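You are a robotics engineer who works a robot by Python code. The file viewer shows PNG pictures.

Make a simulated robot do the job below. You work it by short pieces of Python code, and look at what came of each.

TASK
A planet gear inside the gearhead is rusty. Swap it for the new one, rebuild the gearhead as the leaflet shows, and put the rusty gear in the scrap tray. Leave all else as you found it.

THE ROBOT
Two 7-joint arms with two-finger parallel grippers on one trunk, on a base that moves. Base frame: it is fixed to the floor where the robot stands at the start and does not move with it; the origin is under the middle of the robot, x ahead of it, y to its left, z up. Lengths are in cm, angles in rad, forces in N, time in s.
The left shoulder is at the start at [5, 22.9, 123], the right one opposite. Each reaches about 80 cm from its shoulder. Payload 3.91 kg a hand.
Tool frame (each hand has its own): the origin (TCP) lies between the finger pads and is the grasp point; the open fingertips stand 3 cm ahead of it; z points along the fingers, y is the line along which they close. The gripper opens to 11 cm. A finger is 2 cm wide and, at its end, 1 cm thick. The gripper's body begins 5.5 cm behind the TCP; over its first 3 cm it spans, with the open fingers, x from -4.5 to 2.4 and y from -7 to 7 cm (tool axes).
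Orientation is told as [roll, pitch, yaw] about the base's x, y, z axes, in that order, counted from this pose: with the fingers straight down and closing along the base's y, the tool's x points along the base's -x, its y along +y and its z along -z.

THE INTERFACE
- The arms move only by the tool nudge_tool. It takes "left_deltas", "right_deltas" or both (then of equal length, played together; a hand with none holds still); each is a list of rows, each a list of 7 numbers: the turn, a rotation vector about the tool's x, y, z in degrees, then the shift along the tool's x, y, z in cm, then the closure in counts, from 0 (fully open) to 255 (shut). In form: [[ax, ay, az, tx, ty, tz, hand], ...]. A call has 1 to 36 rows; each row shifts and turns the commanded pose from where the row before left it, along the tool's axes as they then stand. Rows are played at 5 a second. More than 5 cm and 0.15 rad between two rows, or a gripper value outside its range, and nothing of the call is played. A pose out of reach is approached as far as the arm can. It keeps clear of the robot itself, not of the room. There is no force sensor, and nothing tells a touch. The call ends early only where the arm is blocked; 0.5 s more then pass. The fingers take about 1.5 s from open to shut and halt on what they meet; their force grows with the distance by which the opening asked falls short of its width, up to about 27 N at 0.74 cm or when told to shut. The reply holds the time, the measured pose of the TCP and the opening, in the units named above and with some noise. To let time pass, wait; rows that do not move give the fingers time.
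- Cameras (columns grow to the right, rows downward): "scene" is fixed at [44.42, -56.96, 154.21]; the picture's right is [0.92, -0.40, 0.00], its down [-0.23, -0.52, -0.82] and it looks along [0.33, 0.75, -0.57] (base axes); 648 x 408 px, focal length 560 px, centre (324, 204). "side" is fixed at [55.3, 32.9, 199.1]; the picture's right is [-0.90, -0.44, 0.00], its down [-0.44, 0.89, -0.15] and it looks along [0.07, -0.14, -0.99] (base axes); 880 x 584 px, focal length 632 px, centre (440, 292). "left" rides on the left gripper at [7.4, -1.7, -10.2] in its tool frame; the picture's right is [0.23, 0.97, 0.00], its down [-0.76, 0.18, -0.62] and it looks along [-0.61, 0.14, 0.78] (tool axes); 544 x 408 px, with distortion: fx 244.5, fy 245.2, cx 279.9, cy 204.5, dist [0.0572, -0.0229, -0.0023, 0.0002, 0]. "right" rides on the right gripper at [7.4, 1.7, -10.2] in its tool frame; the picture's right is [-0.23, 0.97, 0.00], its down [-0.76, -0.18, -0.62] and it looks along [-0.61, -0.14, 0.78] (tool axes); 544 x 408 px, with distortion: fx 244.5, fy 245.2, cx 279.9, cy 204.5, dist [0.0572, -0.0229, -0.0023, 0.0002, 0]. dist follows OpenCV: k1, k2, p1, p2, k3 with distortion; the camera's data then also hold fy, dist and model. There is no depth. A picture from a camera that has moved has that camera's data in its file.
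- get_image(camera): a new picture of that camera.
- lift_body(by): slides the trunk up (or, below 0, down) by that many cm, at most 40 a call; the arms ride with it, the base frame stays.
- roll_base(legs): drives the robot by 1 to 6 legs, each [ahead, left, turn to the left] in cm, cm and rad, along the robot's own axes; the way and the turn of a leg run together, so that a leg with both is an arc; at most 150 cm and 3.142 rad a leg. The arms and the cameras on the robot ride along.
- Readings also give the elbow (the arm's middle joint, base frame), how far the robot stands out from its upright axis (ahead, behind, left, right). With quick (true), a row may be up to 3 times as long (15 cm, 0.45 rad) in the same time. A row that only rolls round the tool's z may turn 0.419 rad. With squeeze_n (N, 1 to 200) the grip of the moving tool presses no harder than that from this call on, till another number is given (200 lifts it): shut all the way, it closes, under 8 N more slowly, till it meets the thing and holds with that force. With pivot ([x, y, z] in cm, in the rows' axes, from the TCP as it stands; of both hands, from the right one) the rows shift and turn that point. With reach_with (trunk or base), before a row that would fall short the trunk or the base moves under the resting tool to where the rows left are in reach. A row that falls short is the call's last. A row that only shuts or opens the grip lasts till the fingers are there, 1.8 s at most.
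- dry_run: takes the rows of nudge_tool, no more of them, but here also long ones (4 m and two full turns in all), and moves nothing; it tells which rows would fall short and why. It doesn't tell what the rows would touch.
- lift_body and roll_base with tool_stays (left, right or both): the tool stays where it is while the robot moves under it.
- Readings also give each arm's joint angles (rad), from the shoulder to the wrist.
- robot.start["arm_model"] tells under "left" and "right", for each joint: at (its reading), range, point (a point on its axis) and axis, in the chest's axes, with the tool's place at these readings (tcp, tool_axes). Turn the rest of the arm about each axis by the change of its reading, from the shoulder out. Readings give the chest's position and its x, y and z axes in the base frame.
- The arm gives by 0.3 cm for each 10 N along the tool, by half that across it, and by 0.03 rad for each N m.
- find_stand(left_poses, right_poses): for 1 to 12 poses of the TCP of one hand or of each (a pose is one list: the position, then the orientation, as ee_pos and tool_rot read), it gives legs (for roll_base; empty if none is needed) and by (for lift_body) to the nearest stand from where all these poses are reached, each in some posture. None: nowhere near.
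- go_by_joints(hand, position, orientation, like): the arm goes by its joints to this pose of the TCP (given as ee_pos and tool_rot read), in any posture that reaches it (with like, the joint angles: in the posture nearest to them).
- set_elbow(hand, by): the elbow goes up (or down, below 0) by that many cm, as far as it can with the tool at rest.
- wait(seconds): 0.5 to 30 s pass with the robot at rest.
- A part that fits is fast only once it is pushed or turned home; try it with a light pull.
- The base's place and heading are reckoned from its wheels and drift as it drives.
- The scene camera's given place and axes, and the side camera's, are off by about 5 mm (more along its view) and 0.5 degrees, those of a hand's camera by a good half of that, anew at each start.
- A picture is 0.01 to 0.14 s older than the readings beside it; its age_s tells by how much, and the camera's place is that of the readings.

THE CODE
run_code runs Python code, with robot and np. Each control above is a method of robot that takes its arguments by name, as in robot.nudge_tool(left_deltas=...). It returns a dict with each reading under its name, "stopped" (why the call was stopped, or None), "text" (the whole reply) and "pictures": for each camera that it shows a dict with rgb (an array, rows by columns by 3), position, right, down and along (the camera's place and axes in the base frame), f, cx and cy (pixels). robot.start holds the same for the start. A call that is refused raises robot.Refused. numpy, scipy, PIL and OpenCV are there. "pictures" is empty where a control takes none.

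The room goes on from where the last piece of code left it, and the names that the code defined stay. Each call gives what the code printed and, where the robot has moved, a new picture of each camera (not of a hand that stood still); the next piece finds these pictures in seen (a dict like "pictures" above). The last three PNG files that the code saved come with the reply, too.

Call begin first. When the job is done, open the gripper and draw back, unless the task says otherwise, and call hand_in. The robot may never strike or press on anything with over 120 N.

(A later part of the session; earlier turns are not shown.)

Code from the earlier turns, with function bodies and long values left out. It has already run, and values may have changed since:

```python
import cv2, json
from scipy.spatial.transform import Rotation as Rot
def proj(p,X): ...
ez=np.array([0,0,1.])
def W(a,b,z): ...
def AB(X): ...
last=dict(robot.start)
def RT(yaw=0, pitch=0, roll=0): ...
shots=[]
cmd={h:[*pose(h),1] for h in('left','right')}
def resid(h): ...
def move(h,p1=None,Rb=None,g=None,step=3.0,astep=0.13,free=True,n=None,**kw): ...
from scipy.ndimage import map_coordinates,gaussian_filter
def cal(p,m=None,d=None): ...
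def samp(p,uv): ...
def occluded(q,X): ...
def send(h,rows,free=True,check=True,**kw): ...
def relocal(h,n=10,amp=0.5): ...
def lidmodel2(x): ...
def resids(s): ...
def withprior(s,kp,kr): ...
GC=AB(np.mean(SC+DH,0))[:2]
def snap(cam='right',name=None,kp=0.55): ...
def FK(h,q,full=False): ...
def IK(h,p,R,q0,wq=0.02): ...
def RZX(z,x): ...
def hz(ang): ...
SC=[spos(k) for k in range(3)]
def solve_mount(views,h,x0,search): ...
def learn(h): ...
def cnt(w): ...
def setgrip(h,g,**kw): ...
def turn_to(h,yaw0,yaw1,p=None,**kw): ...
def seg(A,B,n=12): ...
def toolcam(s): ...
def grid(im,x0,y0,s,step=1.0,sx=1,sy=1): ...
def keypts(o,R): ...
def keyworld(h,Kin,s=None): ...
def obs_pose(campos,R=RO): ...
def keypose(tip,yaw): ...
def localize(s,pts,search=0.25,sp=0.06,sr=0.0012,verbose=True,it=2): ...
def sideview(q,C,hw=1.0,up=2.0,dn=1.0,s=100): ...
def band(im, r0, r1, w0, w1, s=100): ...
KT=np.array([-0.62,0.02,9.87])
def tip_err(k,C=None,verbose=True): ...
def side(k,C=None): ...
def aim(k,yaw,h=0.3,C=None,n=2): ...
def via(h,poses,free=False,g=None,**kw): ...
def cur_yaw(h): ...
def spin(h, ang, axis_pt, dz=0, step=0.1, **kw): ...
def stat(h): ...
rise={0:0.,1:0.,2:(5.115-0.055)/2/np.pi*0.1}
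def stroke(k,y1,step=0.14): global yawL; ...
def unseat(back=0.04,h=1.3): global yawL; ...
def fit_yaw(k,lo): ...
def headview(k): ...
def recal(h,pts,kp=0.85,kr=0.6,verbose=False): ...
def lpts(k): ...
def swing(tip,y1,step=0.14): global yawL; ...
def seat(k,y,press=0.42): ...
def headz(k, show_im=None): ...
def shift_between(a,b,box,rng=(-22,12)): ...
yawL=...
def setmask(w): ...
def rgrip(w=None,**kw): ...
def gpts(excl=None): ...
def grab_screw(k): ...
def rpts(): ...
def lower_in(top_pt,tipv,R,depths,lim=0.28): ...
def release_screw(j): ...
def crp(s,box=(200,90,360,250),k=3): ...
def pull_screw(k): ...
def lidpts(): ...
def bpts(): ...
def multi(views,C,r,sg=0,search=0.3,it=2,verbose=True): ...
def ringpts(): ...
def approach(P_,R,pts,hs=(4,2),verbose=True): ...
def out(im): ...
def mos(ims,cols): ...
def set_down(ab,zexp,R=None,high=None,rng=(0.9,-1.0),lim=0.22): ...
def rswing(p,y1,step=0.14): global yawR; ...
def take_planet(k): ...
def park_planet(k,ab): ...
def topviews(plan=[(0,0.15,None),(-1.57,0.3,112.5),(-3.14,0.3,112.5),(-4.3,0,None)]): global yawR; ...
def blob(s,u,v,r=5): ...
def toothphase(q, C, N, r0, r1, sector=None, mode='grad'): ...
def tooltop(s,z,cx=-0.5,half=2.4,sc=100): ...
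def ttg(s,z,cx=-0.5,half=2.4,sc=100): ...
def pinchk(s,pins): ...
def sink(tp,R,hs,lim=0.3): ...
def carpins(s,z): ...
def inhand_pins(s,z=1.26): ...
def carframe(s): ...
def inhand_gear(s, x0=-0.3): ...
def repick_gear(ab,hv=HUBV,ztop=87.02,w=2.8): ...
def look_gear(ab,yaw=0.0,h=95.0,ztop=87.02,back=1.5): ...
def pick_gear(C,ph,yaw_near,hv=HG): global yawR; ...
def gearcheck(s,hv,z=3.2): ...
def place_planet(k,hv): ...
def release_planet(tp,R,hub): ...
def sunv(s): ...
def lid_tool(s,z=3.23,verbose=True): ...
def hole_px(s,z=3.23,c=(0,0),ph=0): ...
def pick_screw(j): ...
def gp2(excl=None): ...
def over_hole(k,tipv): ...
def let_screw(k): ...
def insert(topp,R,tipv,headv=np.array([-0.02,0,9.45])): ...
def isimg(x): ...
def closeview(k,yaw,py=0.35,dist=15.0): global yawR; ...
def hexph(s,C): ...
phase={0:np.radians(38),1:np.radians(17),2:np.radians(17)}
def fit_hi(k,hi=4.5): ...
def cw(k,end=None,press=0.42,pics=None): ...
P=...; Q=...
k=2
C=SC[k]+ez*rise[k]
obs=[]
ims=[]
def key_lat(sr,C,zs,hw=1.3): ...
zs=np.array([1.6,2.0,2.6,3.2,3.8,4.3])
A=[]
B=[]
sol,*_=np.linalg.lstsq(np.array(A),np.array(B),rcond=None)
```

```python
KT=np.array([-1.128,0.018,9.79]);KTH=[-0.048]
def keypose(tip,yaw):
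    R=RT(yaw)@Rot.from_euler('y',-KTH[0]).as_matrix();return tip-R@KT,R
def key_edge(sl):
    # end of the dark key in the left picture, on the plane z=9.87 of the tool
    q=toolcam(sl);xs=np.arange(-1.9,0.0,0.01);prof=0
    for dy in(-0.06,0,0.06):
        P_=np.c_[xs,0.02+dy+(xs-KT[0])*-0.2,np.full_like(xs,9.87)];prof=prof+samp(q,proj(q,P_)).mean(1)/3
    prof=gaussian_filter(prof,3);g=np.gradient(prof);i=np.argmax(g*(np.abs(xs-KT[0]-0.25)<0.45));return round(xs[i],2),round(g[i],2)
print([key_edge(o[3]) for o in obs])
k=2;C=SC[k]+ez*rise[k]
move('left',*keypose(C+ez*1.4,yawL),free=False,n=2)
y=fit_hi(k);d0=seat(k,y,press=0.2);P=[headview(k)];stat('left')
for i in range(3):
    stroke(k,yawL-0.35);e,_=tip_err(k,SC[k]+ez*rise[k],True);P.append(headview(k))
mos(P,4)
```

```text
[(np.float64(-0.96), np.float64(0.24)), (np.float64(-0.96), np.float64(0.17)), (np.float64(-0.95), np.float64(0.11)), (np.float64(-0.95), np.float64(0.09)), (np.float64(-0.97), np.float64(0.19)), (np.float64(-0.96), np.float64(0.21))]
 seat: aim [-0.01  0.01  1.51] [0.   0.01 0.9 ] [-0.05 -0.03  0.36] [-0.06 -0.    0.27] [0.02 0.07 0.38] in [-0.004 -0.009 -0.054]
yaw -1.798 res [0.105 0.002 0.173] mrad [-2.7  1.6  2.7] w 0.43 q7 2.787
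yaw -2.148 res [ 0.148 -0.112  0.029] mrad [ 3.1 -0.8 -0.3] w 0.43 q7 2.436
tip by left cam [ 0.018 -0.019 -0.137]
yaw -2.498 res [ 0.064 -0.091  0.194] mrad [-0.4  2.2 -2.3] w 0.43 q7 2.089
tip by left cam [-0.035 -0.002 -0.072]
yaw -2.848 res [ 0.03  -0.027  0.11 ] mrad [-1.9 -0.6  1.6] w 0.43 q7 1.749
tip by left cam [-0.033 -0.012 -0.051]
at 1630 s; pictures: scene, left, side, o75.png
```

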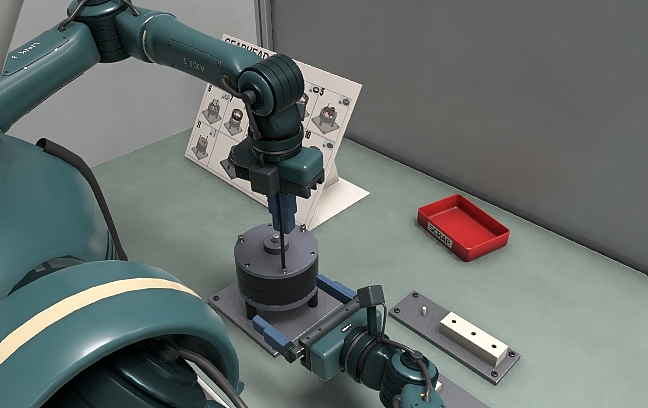

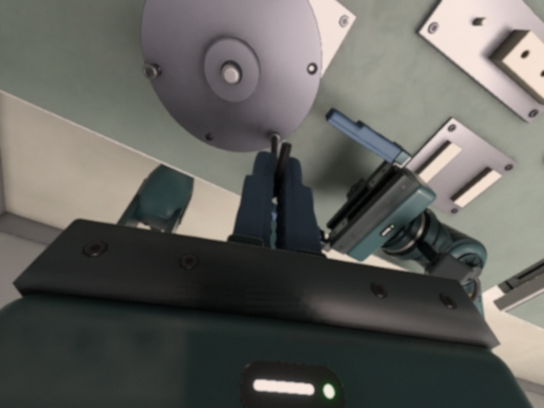

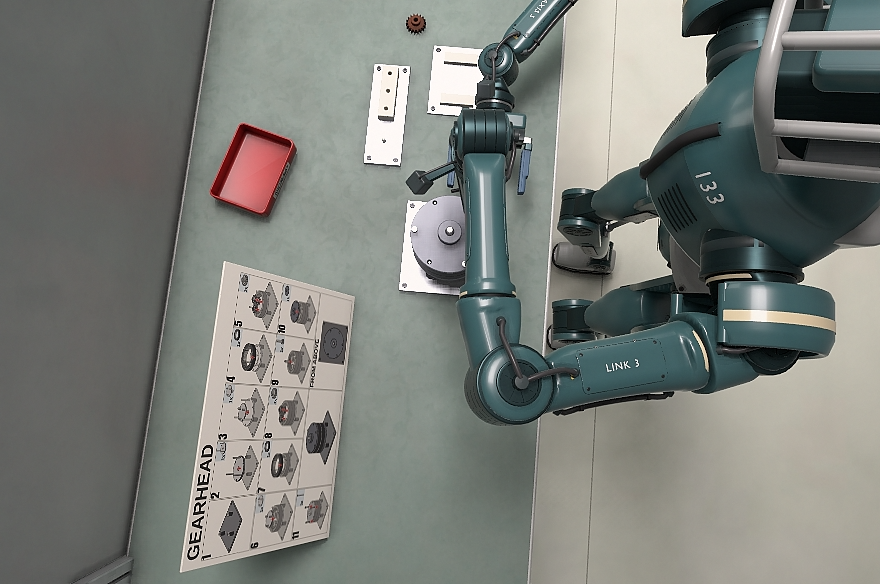

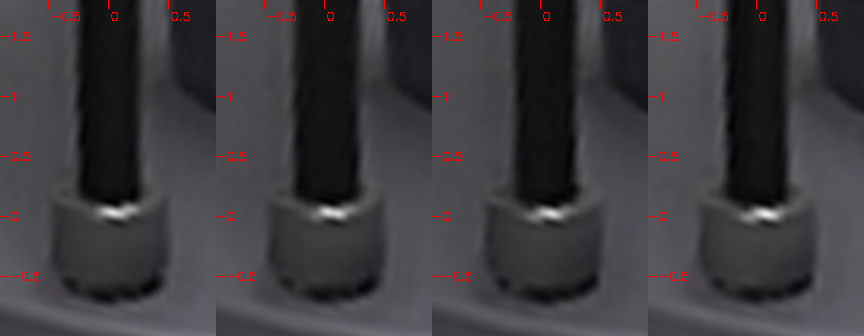

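```python
P=[]
for y1 in(2.4,1.35,0.3,-0.79):
    stroke(k,y1);e,_=tip_err(k,SC[k]+ez*rise[k],True);P.append(headview(k))
unseat(-0.04,h=2.6);sl=snap('left');print(key_edge(sl),rise[k]);P.append(headview(k))
mos(P,5)
```

```text
yaw 2.400 res [ 0.038 -0.019  0.126] mrad [ 0.7  0.7 -1. ] w 0.43 q7 0.709
tip by left cam [-0.046  0.042 -0.006]
yaw 1.350 res [0.073 0.094 0.033] mrad [-0.4 -1.9  1.1] w 0.43 q7 -0.339
tip by left cam [ 0.019  0.095 -0.076]
yaw 0.300 res [ 0.044 -0.144  0.14 ] mrad [ 3.2  3.1 -1.2] w 0.43 q7 -1.389
tip by left cam [-0.025  0.081 -0.108]
yaw -0.790 res [ 0.114 -0.121  0.137] mrad [-0.7  2.1 -4.9] w 0.43 q7 -2.478
tip by left cam [-0.022  0.063 -0.074]
(np.float64(-1.02), np.float64(0.22)) 0.06015805818404779
at 1639 s; pictures: scene, left, side, o76.png
```

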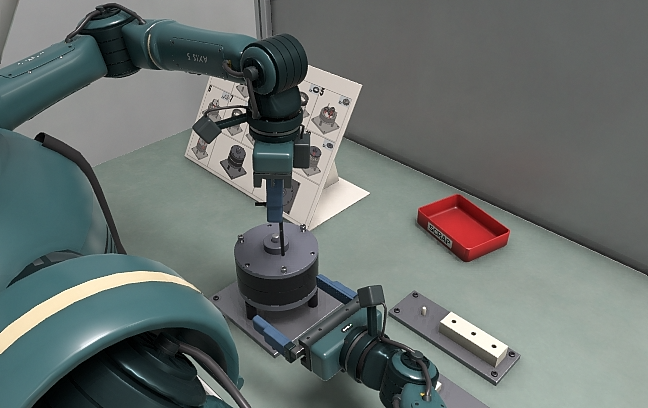

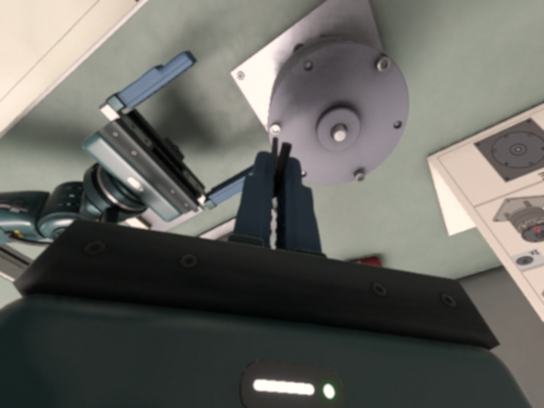

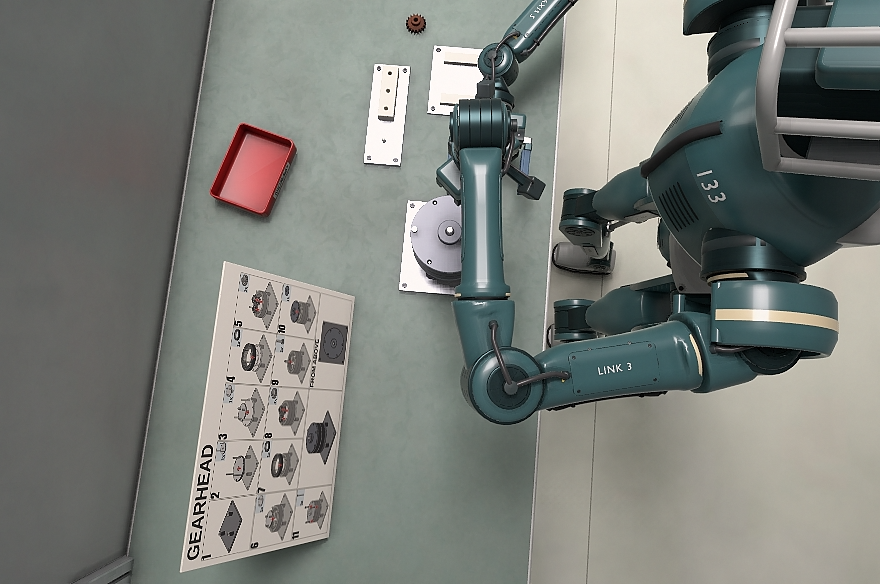

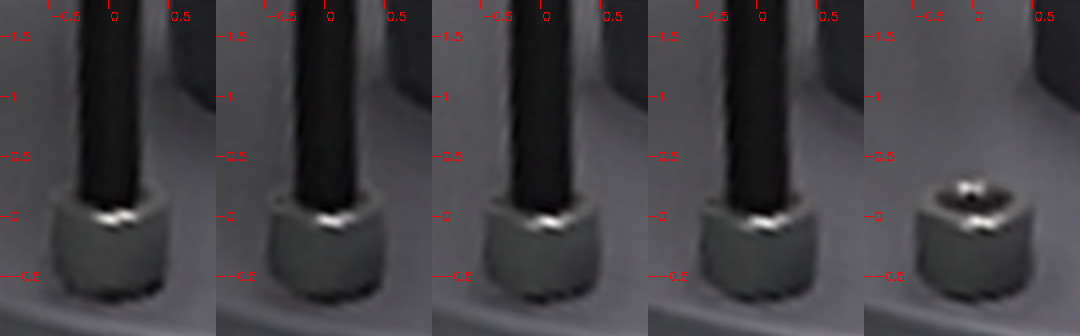

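```python
idx=[i for i,s in enumerate(shots) if s['cam']=='right' and abs(s['tR'][2,0])>0.9 and AB(s['tp'])[1]<-20 and AB(s['tp'])[1]>-40]
print(len(idx),idx[:60])
def hv_(s,k,sc=200,hw=0.8,up=0.9,dn=1.0):
    im,u=sideview(cal(s),SC[k],hw,up,dn,sc);return grid(im,-hw,up,sc,0.25,1,-1)
cur=snap('right')
old=[i for i in idx if i<400]
print([(i,np.round(AB(shots[i]['tp']),1)) for i in old[:6]+old[-3:]])
mos([hv_(shots[i],2) for i in old[:8:2]]+[hv_(cur,2)],5)
```

```text
87 [88, 90, 92, 94, 96, 98, 100, 104, 105, 107, 108, 109, 110, 111, 112, 113, 114, 115, 116, 117, 118, 119, 120, 121, 124, 127, 129, 136, 141, 148, 153, 154, 159, 164, 169, 174, 175, 180, 181, 182, 187, 193, 198, 203, 208, 213, 214, 219, 225, 230, 237, 242, 247, 252, 253, 258, 583, 584, 585, 590]
[(88, array([ 58.8, -25.6,  94.3])), (90, array([ 58.8, -25.6,  94.3])), (92, array([ 58.8, -25.6,  94.3])), (94, array([ 58.8, -25.6,  94.3])), (96, array([ 58.8, -25.6,  94.3])), (98, array([ 58.8, -25.6,  94.3])), (252, array([ 59.3, -25.9,  95.6])), (253, array([ 59.3, -25.9,  95.6])), (258, array([ 59.3, -25.9,  95.6]))]
at 1639 s; pictures: o77.png
```

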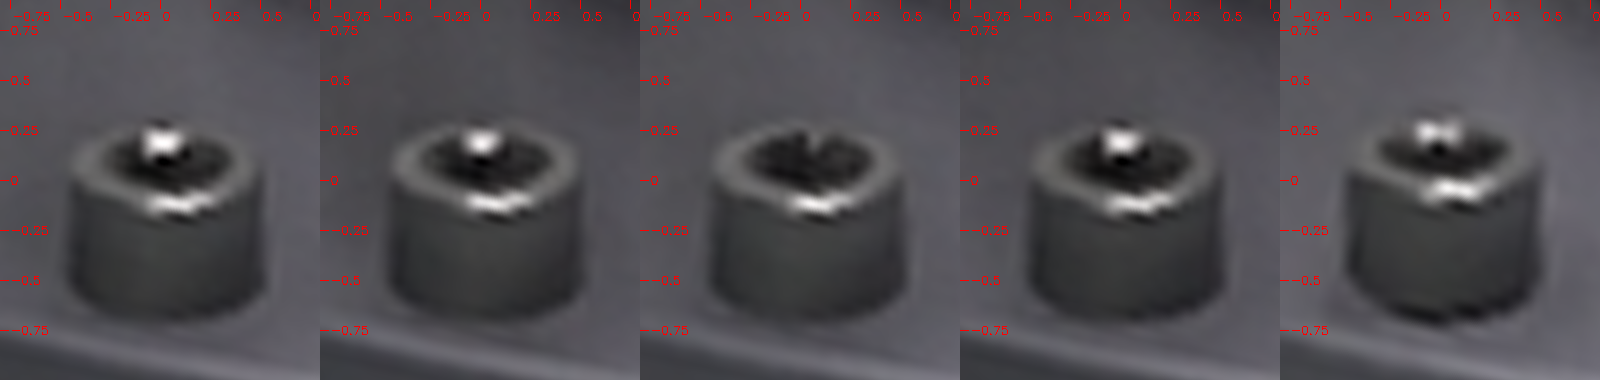

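```python
def upd_key(n=2):
    global KT
    e=np.mean([key_edge(snap('left'))[0] for i in range(n)]);x=e-0.168;d=x-KT[0];KT=np.array([x,KT[1],KT[2]]);KTH[0]+=d/9.0
    move('left',*keypose(cmd['left'][0]+cmd['left'][1]@KT,yawL),free=False,n=1);print(' key x',round(x,3),'lean',round(KTH[0],3))
def turn_watch(k,steps,dy,lim=8.0,verbose=True):
    global yawL
    for i in range(steps):
        if yawL-dy<-0.86: return 'end'
        spin('left',-dy,KT,dz=-dy/2/np.pi*0.1*(rise[k]>0),step=0.14,free=False);yawL-=dy;rise[k]=max(0,rise[k]-dy/2/np.pi*0.1);phase[k]=yawL+0.04
        e,sl=tip_err(k,SC[k]+ez*rise[k],False);dp,dr=resid('left');w=last['left_gripper_width']
        print(f'  yaw {yawL:.2f} rise {rise[k]:.3f} tip',np.round(AB(e),2),f'dz {dp[2]:.2f} twist {dr[2]*1000:.1f} w {w}')
        if dr[2]*1000>lim or w>0.52: return 'tight'
    return None
upd_key();k=2
d0=seat(k,fit_hi(k),press=0.28);stat('left')
r=turn_watch(k,14,0.3);print(r);out(hv_(snap('right'),k))
```

```text
key x -1.188 lean -0.055
 seat: aim [ 0.01 -0.04  1.36] [ 0.05 -0.03  0.91] [ 0.02 -0.04  0.3 ] in [ 0.02  -0.008 -0.108]
yaw -1.797 res [-0.025  0.027  0.2  ] mrad [ 2.1 -1.5  2.1] w 0.43 q7 2.77
  yaw 4.19 rise 0.055 tip [ 0.01 -0.02 -0.11] dz 0.29 twist 3.4 w 0.43
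  yaw 3.89 rise 0.051 tip [ 0.01 -0.04 -0.17] dz 0.16 twist -2.9 w 0.43
  yaw 3.59 rise 0.046 tip [-0.06  0.01 -0.04] dz 0.39 twist 2.4 w 0.43
  yaw 3.29 rise 0.041 tip [-0.06 -0.01 -0.04] dz 0.35 twist -0.7 w 0.43
  yaw 2.99 rise 0.036 tip [-0.06  0.04 -0.09] dz 0.26 twist 2.1 w 0.43
  yaw 2.69 rise 0.032 tip [-0.03 -0.   -0.03] dz 0.27 twist -1.7 w 0.43
  yaw 2.39 rise 0.027 tip [ 0.01  0.07 -0.12] dz 0.29 twist 1.2 w 0.43
  yaw 2.09 rise 0.022 tip [ 0.01  0.01 -0.1 ] dz 0.23 twist -0.6 w 0.43
  yaw 1.79 rise 0.017 tip [ 0.04  0.03 -0.21] dz 0.16 twist 4.3 w 0.43
  yaw 1.49 rise 0.012 tip [ 0.04  0.01 -0.22] dz 0.18 twist -0.8 w 0.43
  yaw 1.19 rise 0.008 tip [-0.05 -0.09 -0.06] dz 0.37 twist 3.2 w 0.43
  yaw 0.89 rise 0.003 tip [-0.04 -0.02 -0.08] dz 0.24 twist 5.9 w 0.43
  yaw 0.59 rise 0.000 tip [-0.05  0.01 -0.13] dz 0.27 twist 2.8 w 0.43
  yaw 0.29 rise 0.000 tip [-0.09  0.03 -0.16] dz 0.20 twist 2.8 w 0.43
None
at 1663 s; pictures: scene, left, side, o78.png
```

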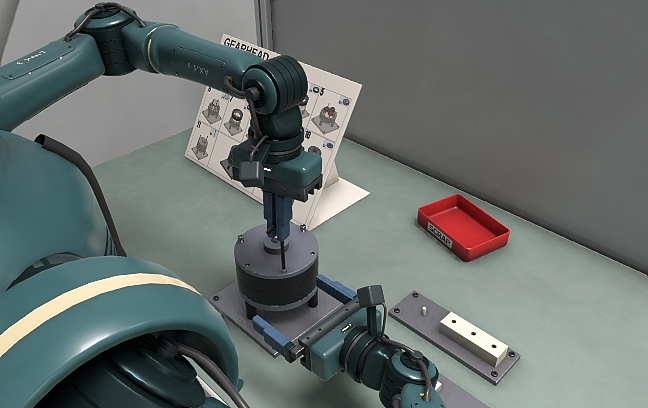

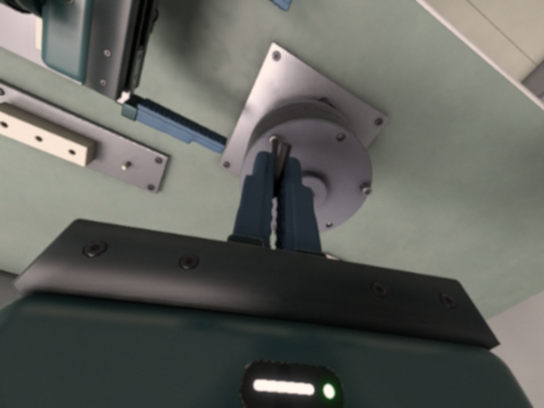

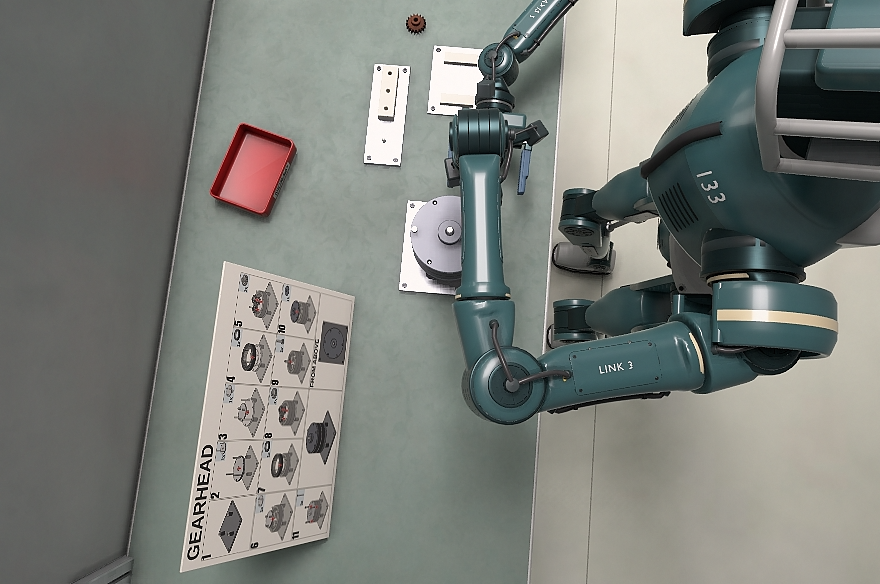

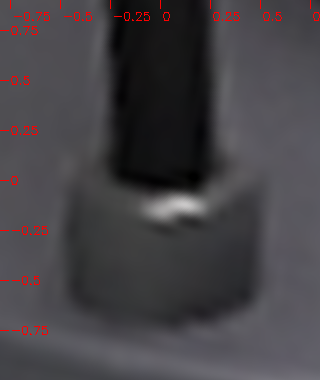

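```python
r=turn_watch(k,8,0.14);print(r);P=[hv_(snap('right'),k)]
if r!='tight':
    unseat(-0.04,h=2.6);upd_key();P.append(hv_(snap('right'),k))
mos(P,2)
```

```text
yaw 0.15 rise 0.000 tip [-0.11  0.05 -0.17] dz 0.30 twist 0.8 w 0.43
  yaw 0.01 rise 0.000 tip [-0.16 -0.02 -0.18] dz 0.32 twist 1.0 w 0.43
  yaw -0.13 rise 0.000 tip [-0.12  0.04 -0.17] dz 0.26 twist 1.7 w 0.43
  yaw -0.27 rise 0.000 tip [-0.08  0.02 -0.13] dz 0.24 twist -0.3 w 0.43
  yaw -0.41 rise 0.000 tip [-0.05 -0.01 -0.13] dz 0.25 twist -1.2 w 0.43
  yaw -0.55 rise 0.000 tip [-0.07  0.09 -0.18] dz 0.20 twist -1.2 w 0.43
  yaw -0.69 rise 0.000 tip [-0.14  0.05 -0.19] dz 0.01 twist -1.0 w 0.43
  yaw -0.83 rise 0.000 tip [-0.08  0.07 -0.25] dz 0.02 twist 0.8 w 0.43
None
 key x -1.298 lean -0.067
at 1670 s; pictures: scene, left, side, o79.png
```

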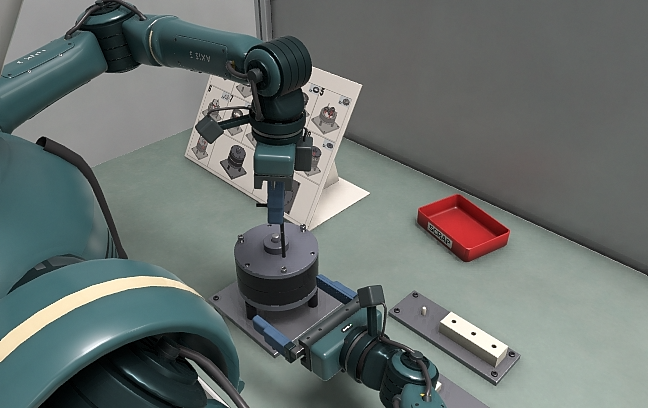

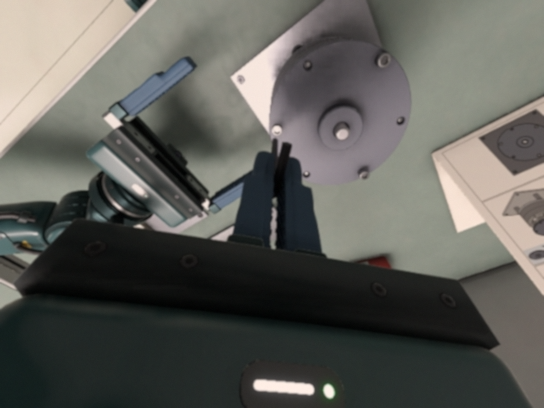

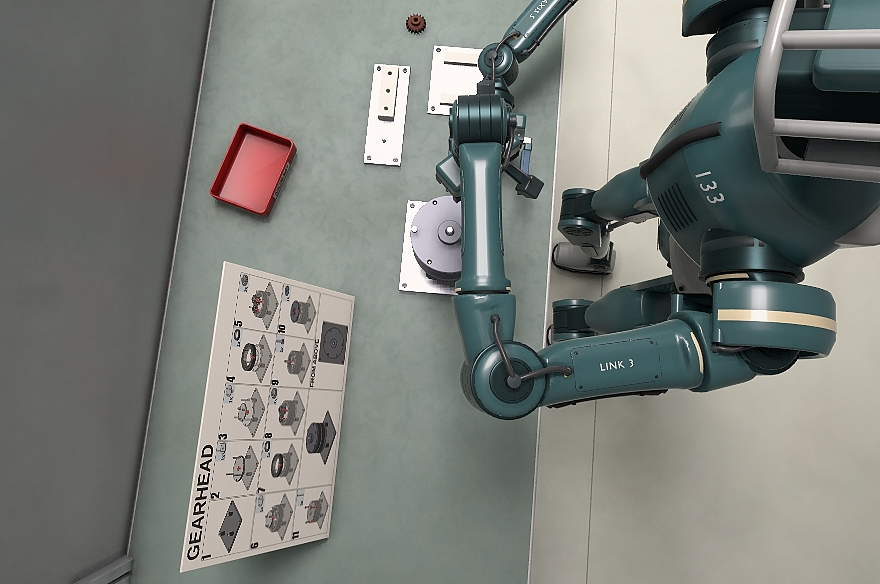

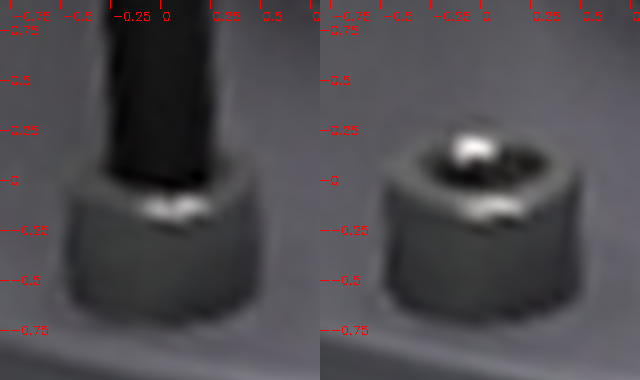

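```python
phase[2]=-0.83+0.04
def key_edge2(sl,lo=-1.6,hi=0.2):
    q=toolcam(sl);xs=np.arange(-2.2,0.6,0.01);best=None
    prof=0
    for dy in(-0.06,0,0.06):
        P_=np.c_[xs,0.02+dy+(xs-KT[0])*-0.2*0,np.full_like(xs,9.87)];prof=prof+samp(q,proj(q,P_)).mean(1)/3
    prof=gaussian_filter(prof,3);g=np.gradient(prof);i=np.argmax(g*((xs>lo)&(xs<hi)));return round(xs[i],2),round(g[i],2)
def straighten(push):
    global KT
    dirv=W(np.cos(yawL),np.sin(yawL),0)-W(0,0,0);c=W(*GC,97.55);t0=c-dirv*(1.985+0.27)
    R=cmd['left'][1].copy();hi=t0-dirv*1.5+ez*2.8
    def go(t,**kw): move('left',t-R@KT,R,free=False,**kw)
    cur=cmd['left'][0]+R@KT;go(np.r_[cur[:2],101]);go(np.r_[hi[:2],101]);recal('left',lpts(None),kp=0.7,kr=0)
    go(t0-dirv*0.6+ez*1.5);go(t0-dirv*0.5,step=0.7);go(t0+dirv*push,step=0.12);stat('left');go(t0-dirv*0.4,step=0.5);go(t0-dirv*0.6+ez*2,step=1.0)
    go(W(*AB(SC[2])[:2],101)+ez*0 if False else np.r_[(t0-dirv*2.5)[:2],101]);sl=snap('left');e=key_edge2(sl);print('edge',e,key_edge2(snap('left')));return sl,e
print(key_edge2(snap('left')))
sl,e=straighten(0.75);out(ttg(sl,9.87,-0.62,1.5,150))
```

```text
(np.float64(-1.13), np.float64(0.2))
yaw -0.794 res [-0.118 -0.029  0.015] mrad [11.4  2.8  1.6] w 0.44 q7 -2.606
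edge (np.float64(-0.61), np.float64(0.24)) (np.float64(-0.61), np.float64(0.24))
at 1679 s; pictures: scene, left, side, o80.png
```

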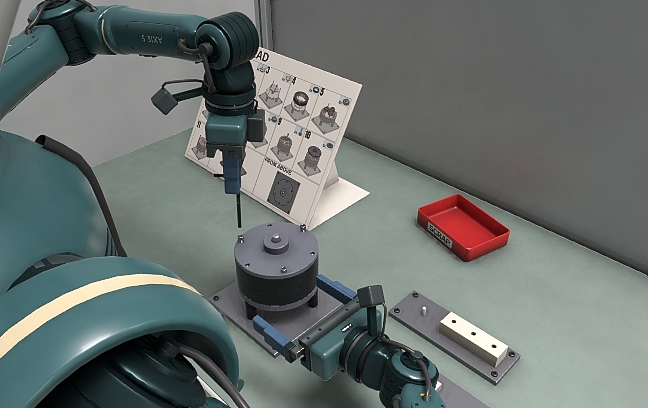

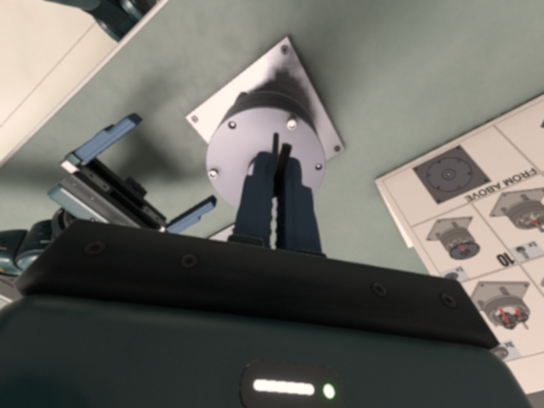

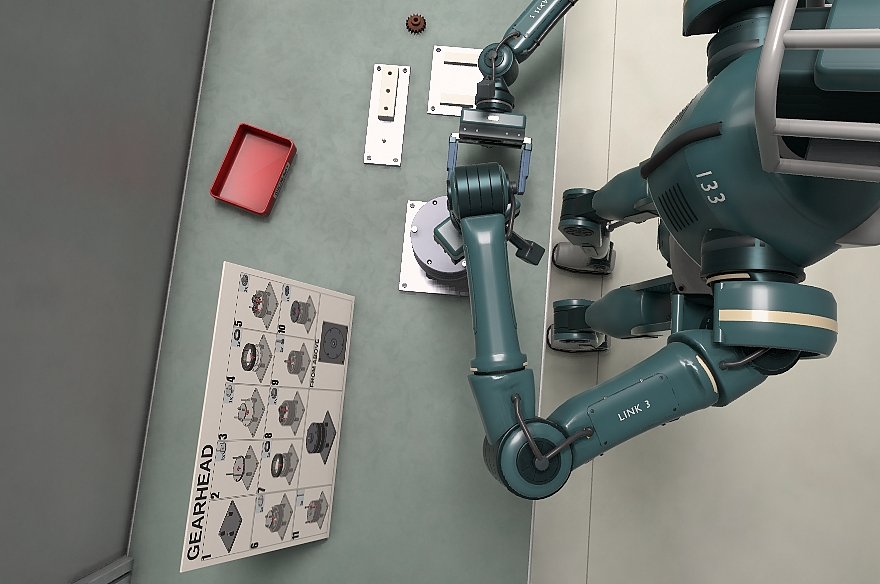

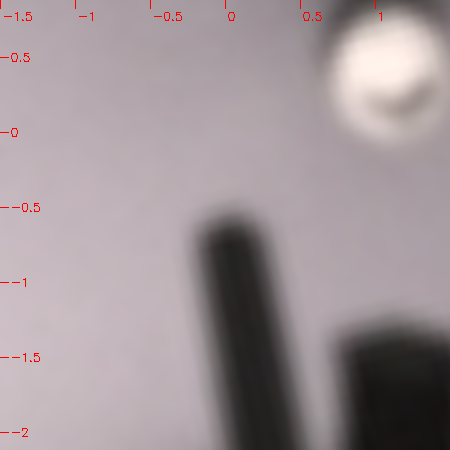

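```python
KT=np.array([-0.778,0.018,9.79]);KTH[0]=-0.003
def fit_key(yaws=(-0.75,0.3,1.87,3.45,4.49),k=2):
    global KT
    C=SC[k]+ez*rise[k];obs=[];ims=[];A=[];B=[];zs=np.array([1.6,2.0,2.6,3.2,3.8,4.3])
    move('left',*keypose(cmd['left'][0]+cmd['left'][1]@KT,yawL),free=False,n=1)
    t=C+ez*1.15;swing(np.r_[t[:2],101],yawL)
    for y in yaws:
        swing(t,y);p,R,sl=recal('left',lpts(k),kp=0.3,kr=0.2);sr=snap('right');l,u=key_lat(sr,SC[k],zs)
        for z,(x,w) in zip(zs,l):
            if not 0.4<w<0.62: continue
            tz=(p[2]-(SC[k][2]+z));d=tz-KT[2]
            A.append([u@R[:,0],u@R[:,1],d*(u@R[:,0]),d*(u@R[:,1]),1]);B.append(x-u@(p+R[:,2]*tz-SC[k]))
        print(y,'tip z above seat',round((p+R@KT-SC[k])[2],2),key_edge2(sl))
        im,u=sideview(cal(sr),SC[k],0.7,1.8,0.9,150);ims.append(grid(im,-0.7,1.8,150,0.25,1,-1))
    sol,*_=np.linalg.lstsq(np.array(A),np.array(B),rcond=None);print(np.round(sol,3),np.std(np.array(A)@sol-B));mos(ims,len(ims));return sol
sol=fit_key()
```

```text
-0.75 tip z above seat 1.14 (np.float64(-0.43), np.float64(0.25))
0.3 tip z above seat 1.18 (np.float64(-0.58), np.float64(0.17))
1.87 tip z above seat 1.14 (np.float64(-0.25), np.float64(0.16))
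3.45 tip z above seat 1.2 (np.float64(-0.55), np.float64(0.13))
4.49 tip z above seat 1.17 (np.float64(-0.52), np.float64(0.24))
[-0.801  0.008 -0.015  0.002  0.066] 0.02393228080874676
at 1691 s; pictures: scene, left, side, o81.png
```

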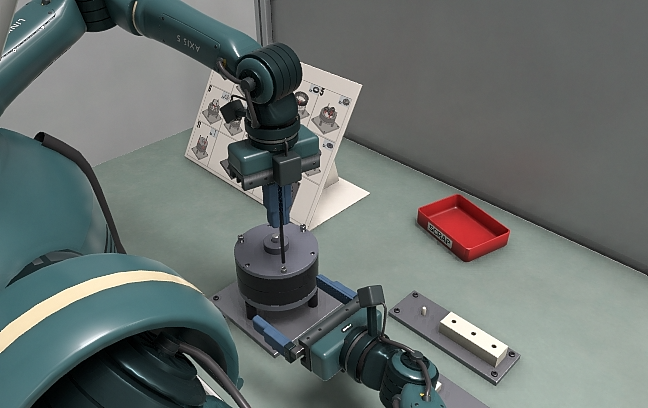

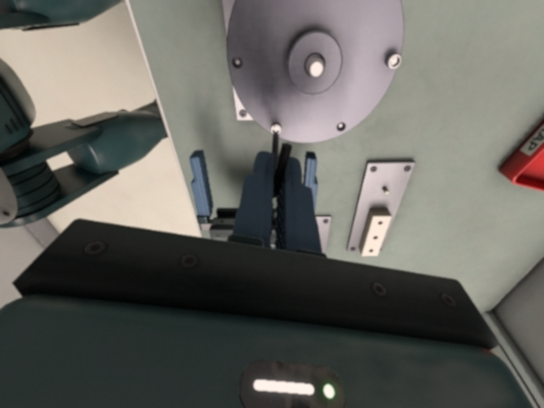

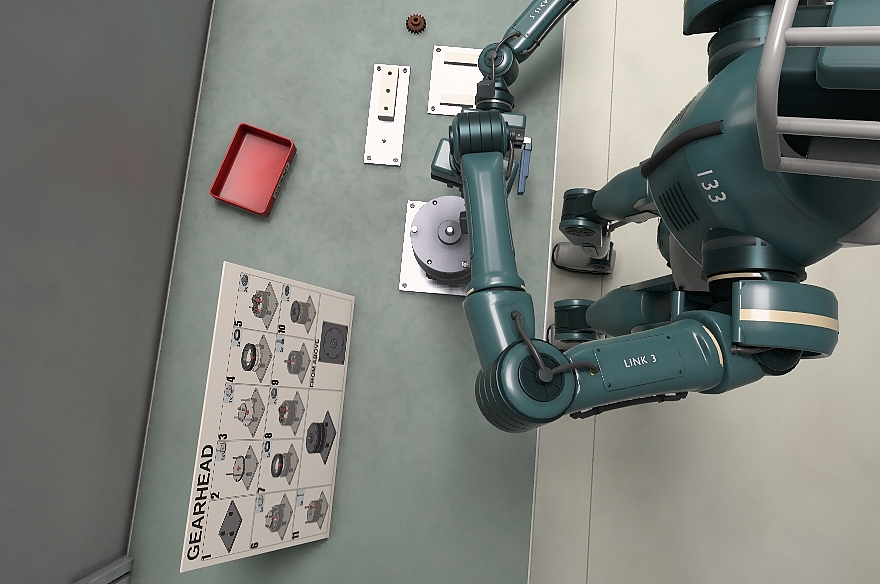

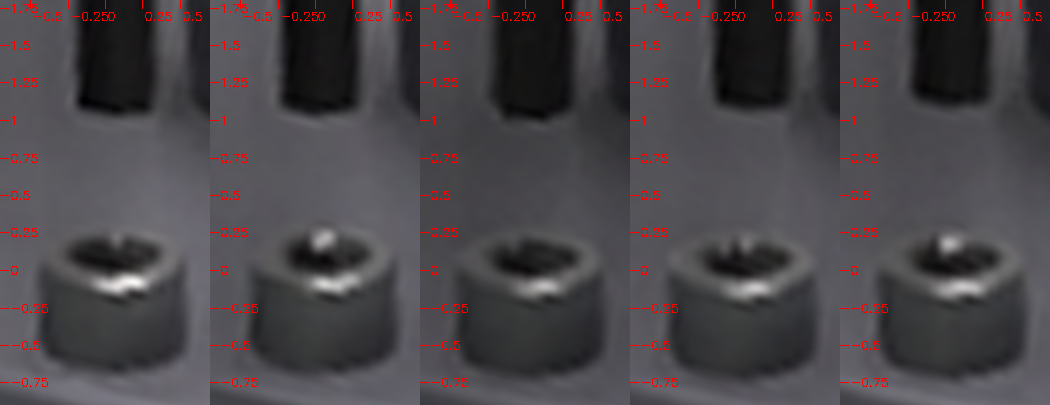

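```python
KT=np.array([-0.80,0.012,9.85]);KTH[0]=-0.015
move('left',*keypose(cmd['left'][0]+cmd['left'][1]@KT,yawL),free=False,n=1)
k=2;y=fit_hi(k,3.6);print(y)
d0=seat(k,y,press=0.33);stat('left');P=[hv_(snap('right'),k)]
r=turn_watch(k,10,0.1,lim=9);print(r);P.append(hv_(snap('right'),k));mos(P,2)
```

```text
3.398790204786391
 seat: aim [ 0.05 -0.06  1.38] [-0.03  0.05  0.98] [0.01 0.02 0.36] in [-0.05   0.012 -0.312]
yaw -2.884 res [-0.005 -0.049 -0.021] mrad [ 1.2 -0.7 -5.6] w 0.43 q7 1.672
  yaw 3.30 rise 0.000 tip [-0.04  0.01 -0.31] dz -0.03 twist -5.7 w 0.43
  yaw 3.20 rise 0.000 tip [-0.04 -0.   -0.3 ] dz 0.07 twist -1.7 w 0.43
  yaw 3.10 rise 0.000 tip [-0.04  0.02 -0.25] dz 0.03 twist -7.6 w 0.43
  yaw 3.00 rise 0.000 tip [-0.05  0.03 -0.31] dz -0.15 twist -0.6 w 0.43
  yaw 2.90 rise 0.000 tip [-0.04  0.01 -0.3 ] dz -0.01 twist -1.6 w 0.43
  yaw 2.80 rise 0.000 tip [-0.04  0.   -0.25] dz 0.01 twist 0.4 w 0.43
  yaw 2.70 rise 0.000 tip [-0.04  0.01 -0.28] dz 0.01 twist -2.8 w 0.43
  yaw 2.60 rise 0.000 tip [-0.04  0.03 -0.3 ] dz 0.08 twist -6.8 w 0.43
  yaw 2.50 rise 0.000 tip [-0.04  0.02 -0.28] dz 0.02 twist -3.8 w 0.43
  yaw 2.40 rise 0.000 tip [-0.05 -0.   -0.28] dz 0.02 twist -4.9 w 0.43
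None
at 1701 s; pictures: scene, left, side, o82.png
```

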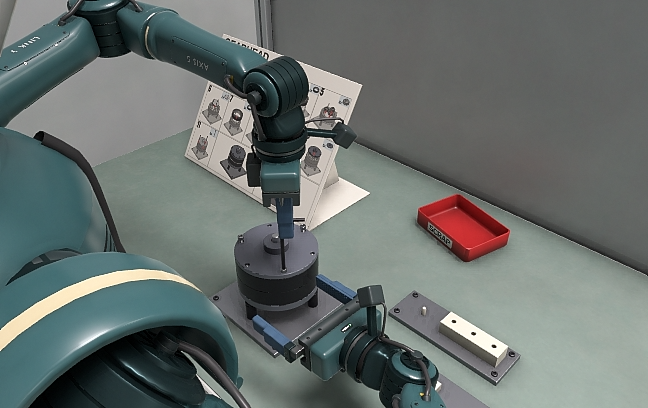

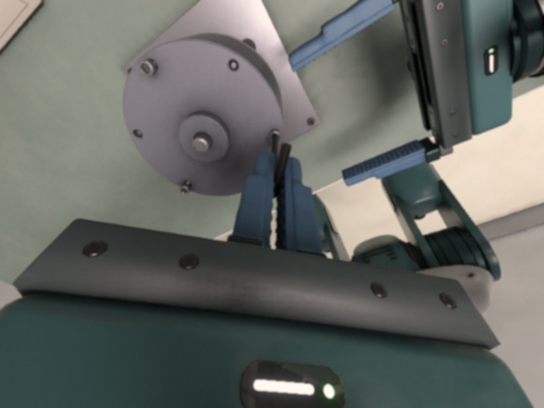

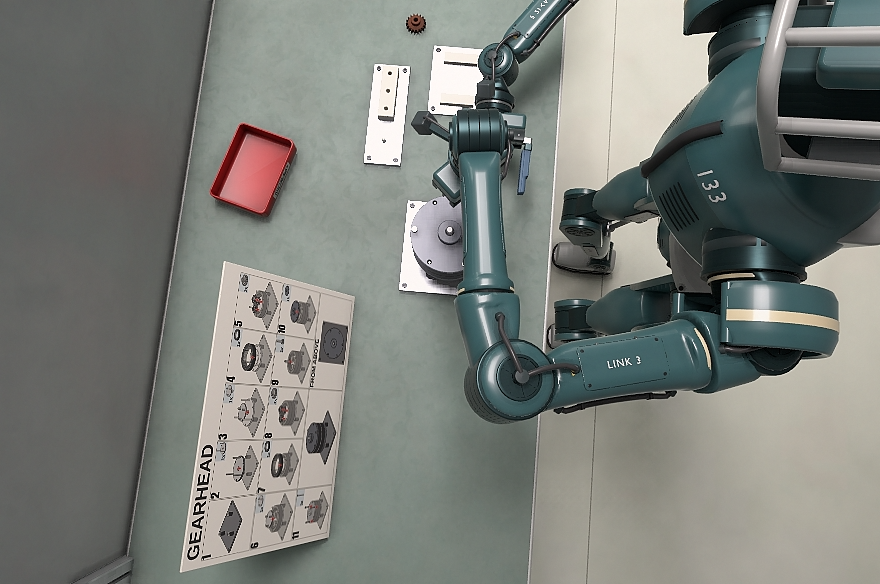

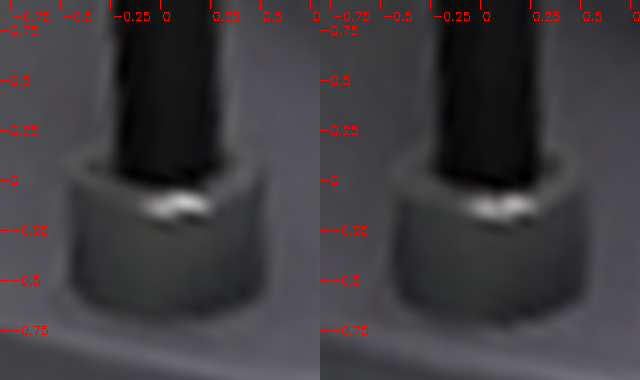

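```python
r=turn_watch(k,25,0.12,lim=6);print(r);P.append(hv_(snap('right'),k));mos(P,3)
```

```text
yaw 2.28 rise 0.000 tip [-0.06  0.01 -0.28] dz 0.08 twist -5.8 w 0.43
  yaw 2.16 rise 0.000 tip [-0.1   0.01 -0.23] dz -0.00 twist -2.7 w 0.43
  yaw 2.04 rise 0.000 tip [-0.1   0.04 -0.23] dz -0.01 twist 1.3 w 0.43
  yaw 1.92 rise 0.000 tip [-0.01  0.03 -0.31] dz -0.03 twist 2.2 w 0.43
  yaw 1.80 rise 0.000 tip [-0.05 -0.02 -0.33] dz 0.04 twist -1.9 w 0.43
  yaw 1.68 rise 0.000 tip [-0.05  0.01 -0.35] dz 0.10 twist 0.2 w 0.43
  yaw 1.56 rise 0.000 tip [-0.07 -0.03 -0.34] dz 0.03 twist 0.2 w 0.44
  yaw 1.44 rise 0.000 tip [-0.06 -0.05 -0.32] dz 0.12 twist 2.2 w 0.44
  yaw 1.32 rise 0.000 tip [-0.06 -0.08 -0.39] dz 0.10 twist 0.2 w 0.43
  yaw 1.20 rise 0.000 tip [-0.06 -0.   -0.27] dz 0.07 twist 3.2 w 0.43
  yaw 1.08 rise 0.000 tip [-0.07 -0.01 -0.32] dz -0.10 twist 2.3 w 0.43
  yaw 0.96 rise 0.000 tip [-0.06 -0.03 -0.32] dz -0.00 twist 2.2 w 0.44
  yaw 0.84 rise 0.000 tip [-0.06 -0.   -0.32] dz -0.02 twist 0.2 w 0.44
  yaw 0.72 rise 0.000 tip [-0.08 -0.03 -0.31] dz -0.00 twist 2.2 w 0.44
  yaw 0.60 rise 0.000 tip [-0.06 -0.02 -0.32] dz -0.04 twist 2.2 w 0.44
  yaw 0.48 rise 0.000 tip [-0.09  0.01 -0.33] dz 0.01 twist 5.2 w 0.44
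  yaw 0.36 rise 0.000 tip [-0.09 -0.01 -0.31] dz 0.01 twist 2.2 w 0.44
  yaw 0.24 rise 0.000 tip [-0.09  0.04 -0.41] dz -0.00 twist 4.2 w 0.44
  yaw 0.12 rise 0.000 tip [-0.07 -0.01 -0.29] dz -0.02 twist 5.3 w 0.44
  yaw -0.00 rise 0.000 tip [-0.07 -0.03 -0.31] dz 0.08 twist 7.2 w 0.44
tight
at 1712 s; pictures: scene, left, side, o83.png
```

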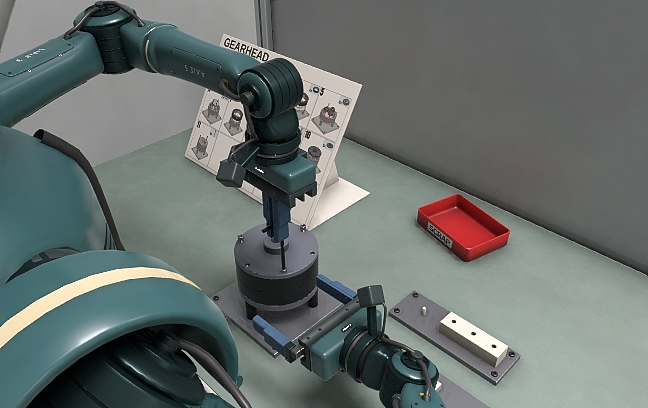

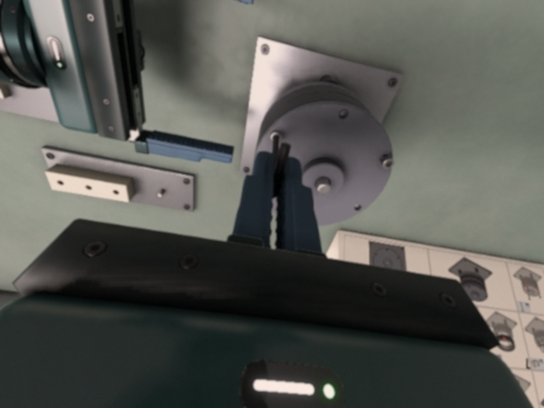

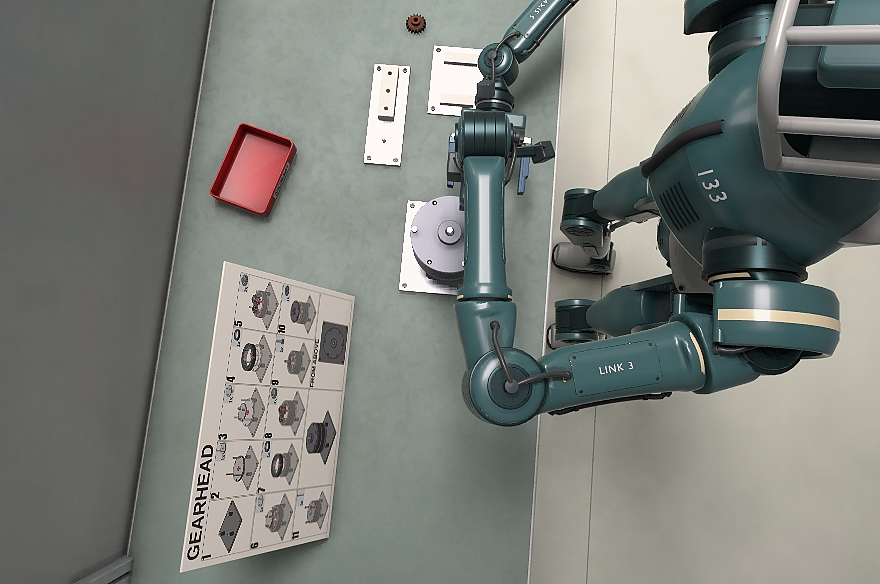

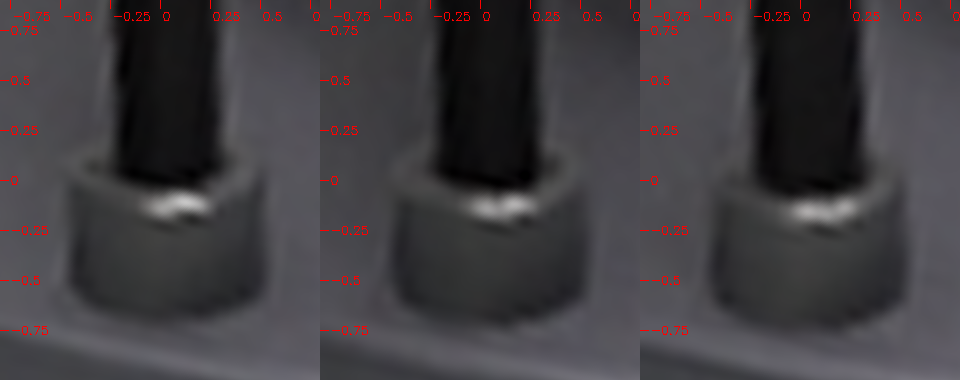

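```python
def twist(n=6):
    v=[]
    for i in range(n):
        s=snap('left');v.append(Rot.from_matrix(s['mR']@cmd['left'][1].T).as_rotvec()[2]*1000)
    return round(np.mean(v),1),round(np.std(v),1),last['left_gripper_width']
def tw(dy):
    global yawL
    spin('left',dy,KT,free=False);yawL+=dy;print(f'yaw {yawL:.3f}',twist())
print(twist())
for dy in(0.03,0.03,0.03,0.03,-0.04,-0.04,-0.04,-0.06,-0.06): tw(dy)
```

```text
(np.float64(7.2), np.float64(0.0), 0.44)
yaw 0.029 (np.float64(-3.8), np.float64(0.0), 0.44)
yaw 0.059 (np.float64(1.2), np.float64(0.0), 0.44)
yaw 0.089 (np.float64(-2.7), np.float64(0.0), 0.43)
yaw 0.119 (np.float64(-7.8), np.float64(0.0), 0.43)
yaw 0.079 (np.float64(-1.7), np.float64(0.0), 0.43)
yaw 0.039 (np.float64(-1.7), np.float64(0.0), 0.43)
yaw -0.001 (np.float64(7.3), np.float64(0.0), 0.43)
yaw -0.061 (np.float64(0.2), np.float64(0.0), 0.44)
yaw -0.121 (np.float64(6.2), np.float64(0.0), 0.44)
at 1716 s; pictures: scene, left, side
```

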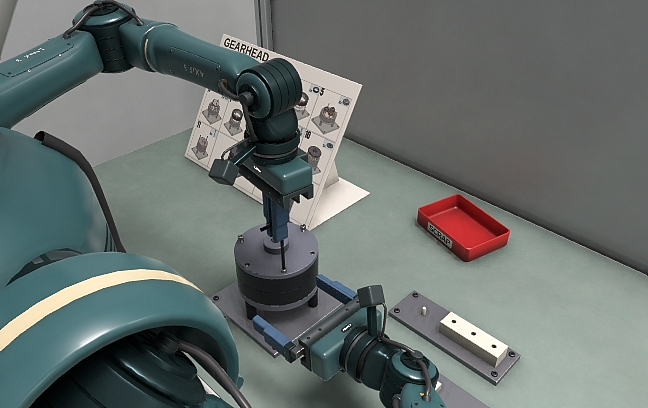

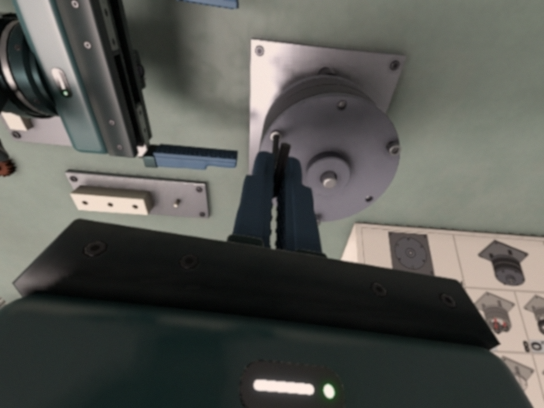

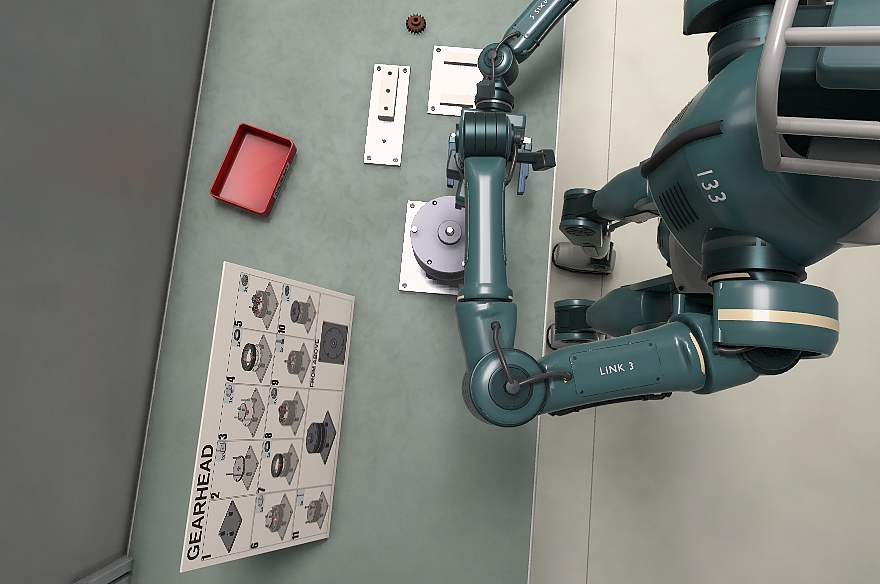

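```python
r=turn_watch(k,6,0.115,lim=15);print(r);P.append(hv_(snap('right'),k));mos(P,4)
```

```text
yaw -0.24 rise 0.000 tip [-0.01 -0.   -0.31] dz 0.10 twist 3.3 w 0.44
  yaw -0.35 rise 0.000 tip [-0.06  0.01 -0.33] dz 0.01 twist 1.3 w 0.44
  yaw -0.47 rise 0.000 tip [-0.04 -0.02 -0.36] dz -0.07 twist -0.8 w 0.44
  yaw -0.58 rise 0.000 tip [ 0.05  0.07 -0.32] dz -0.06 twist 6.1 w 0.45
  yaw -0.70 rise 0.000 tip [-0.03 -0.   -0.35] dz -0.08 twist 7.2 w 0.55
tight
at 1719 s; pictures: scene, left, side, o84.png
```

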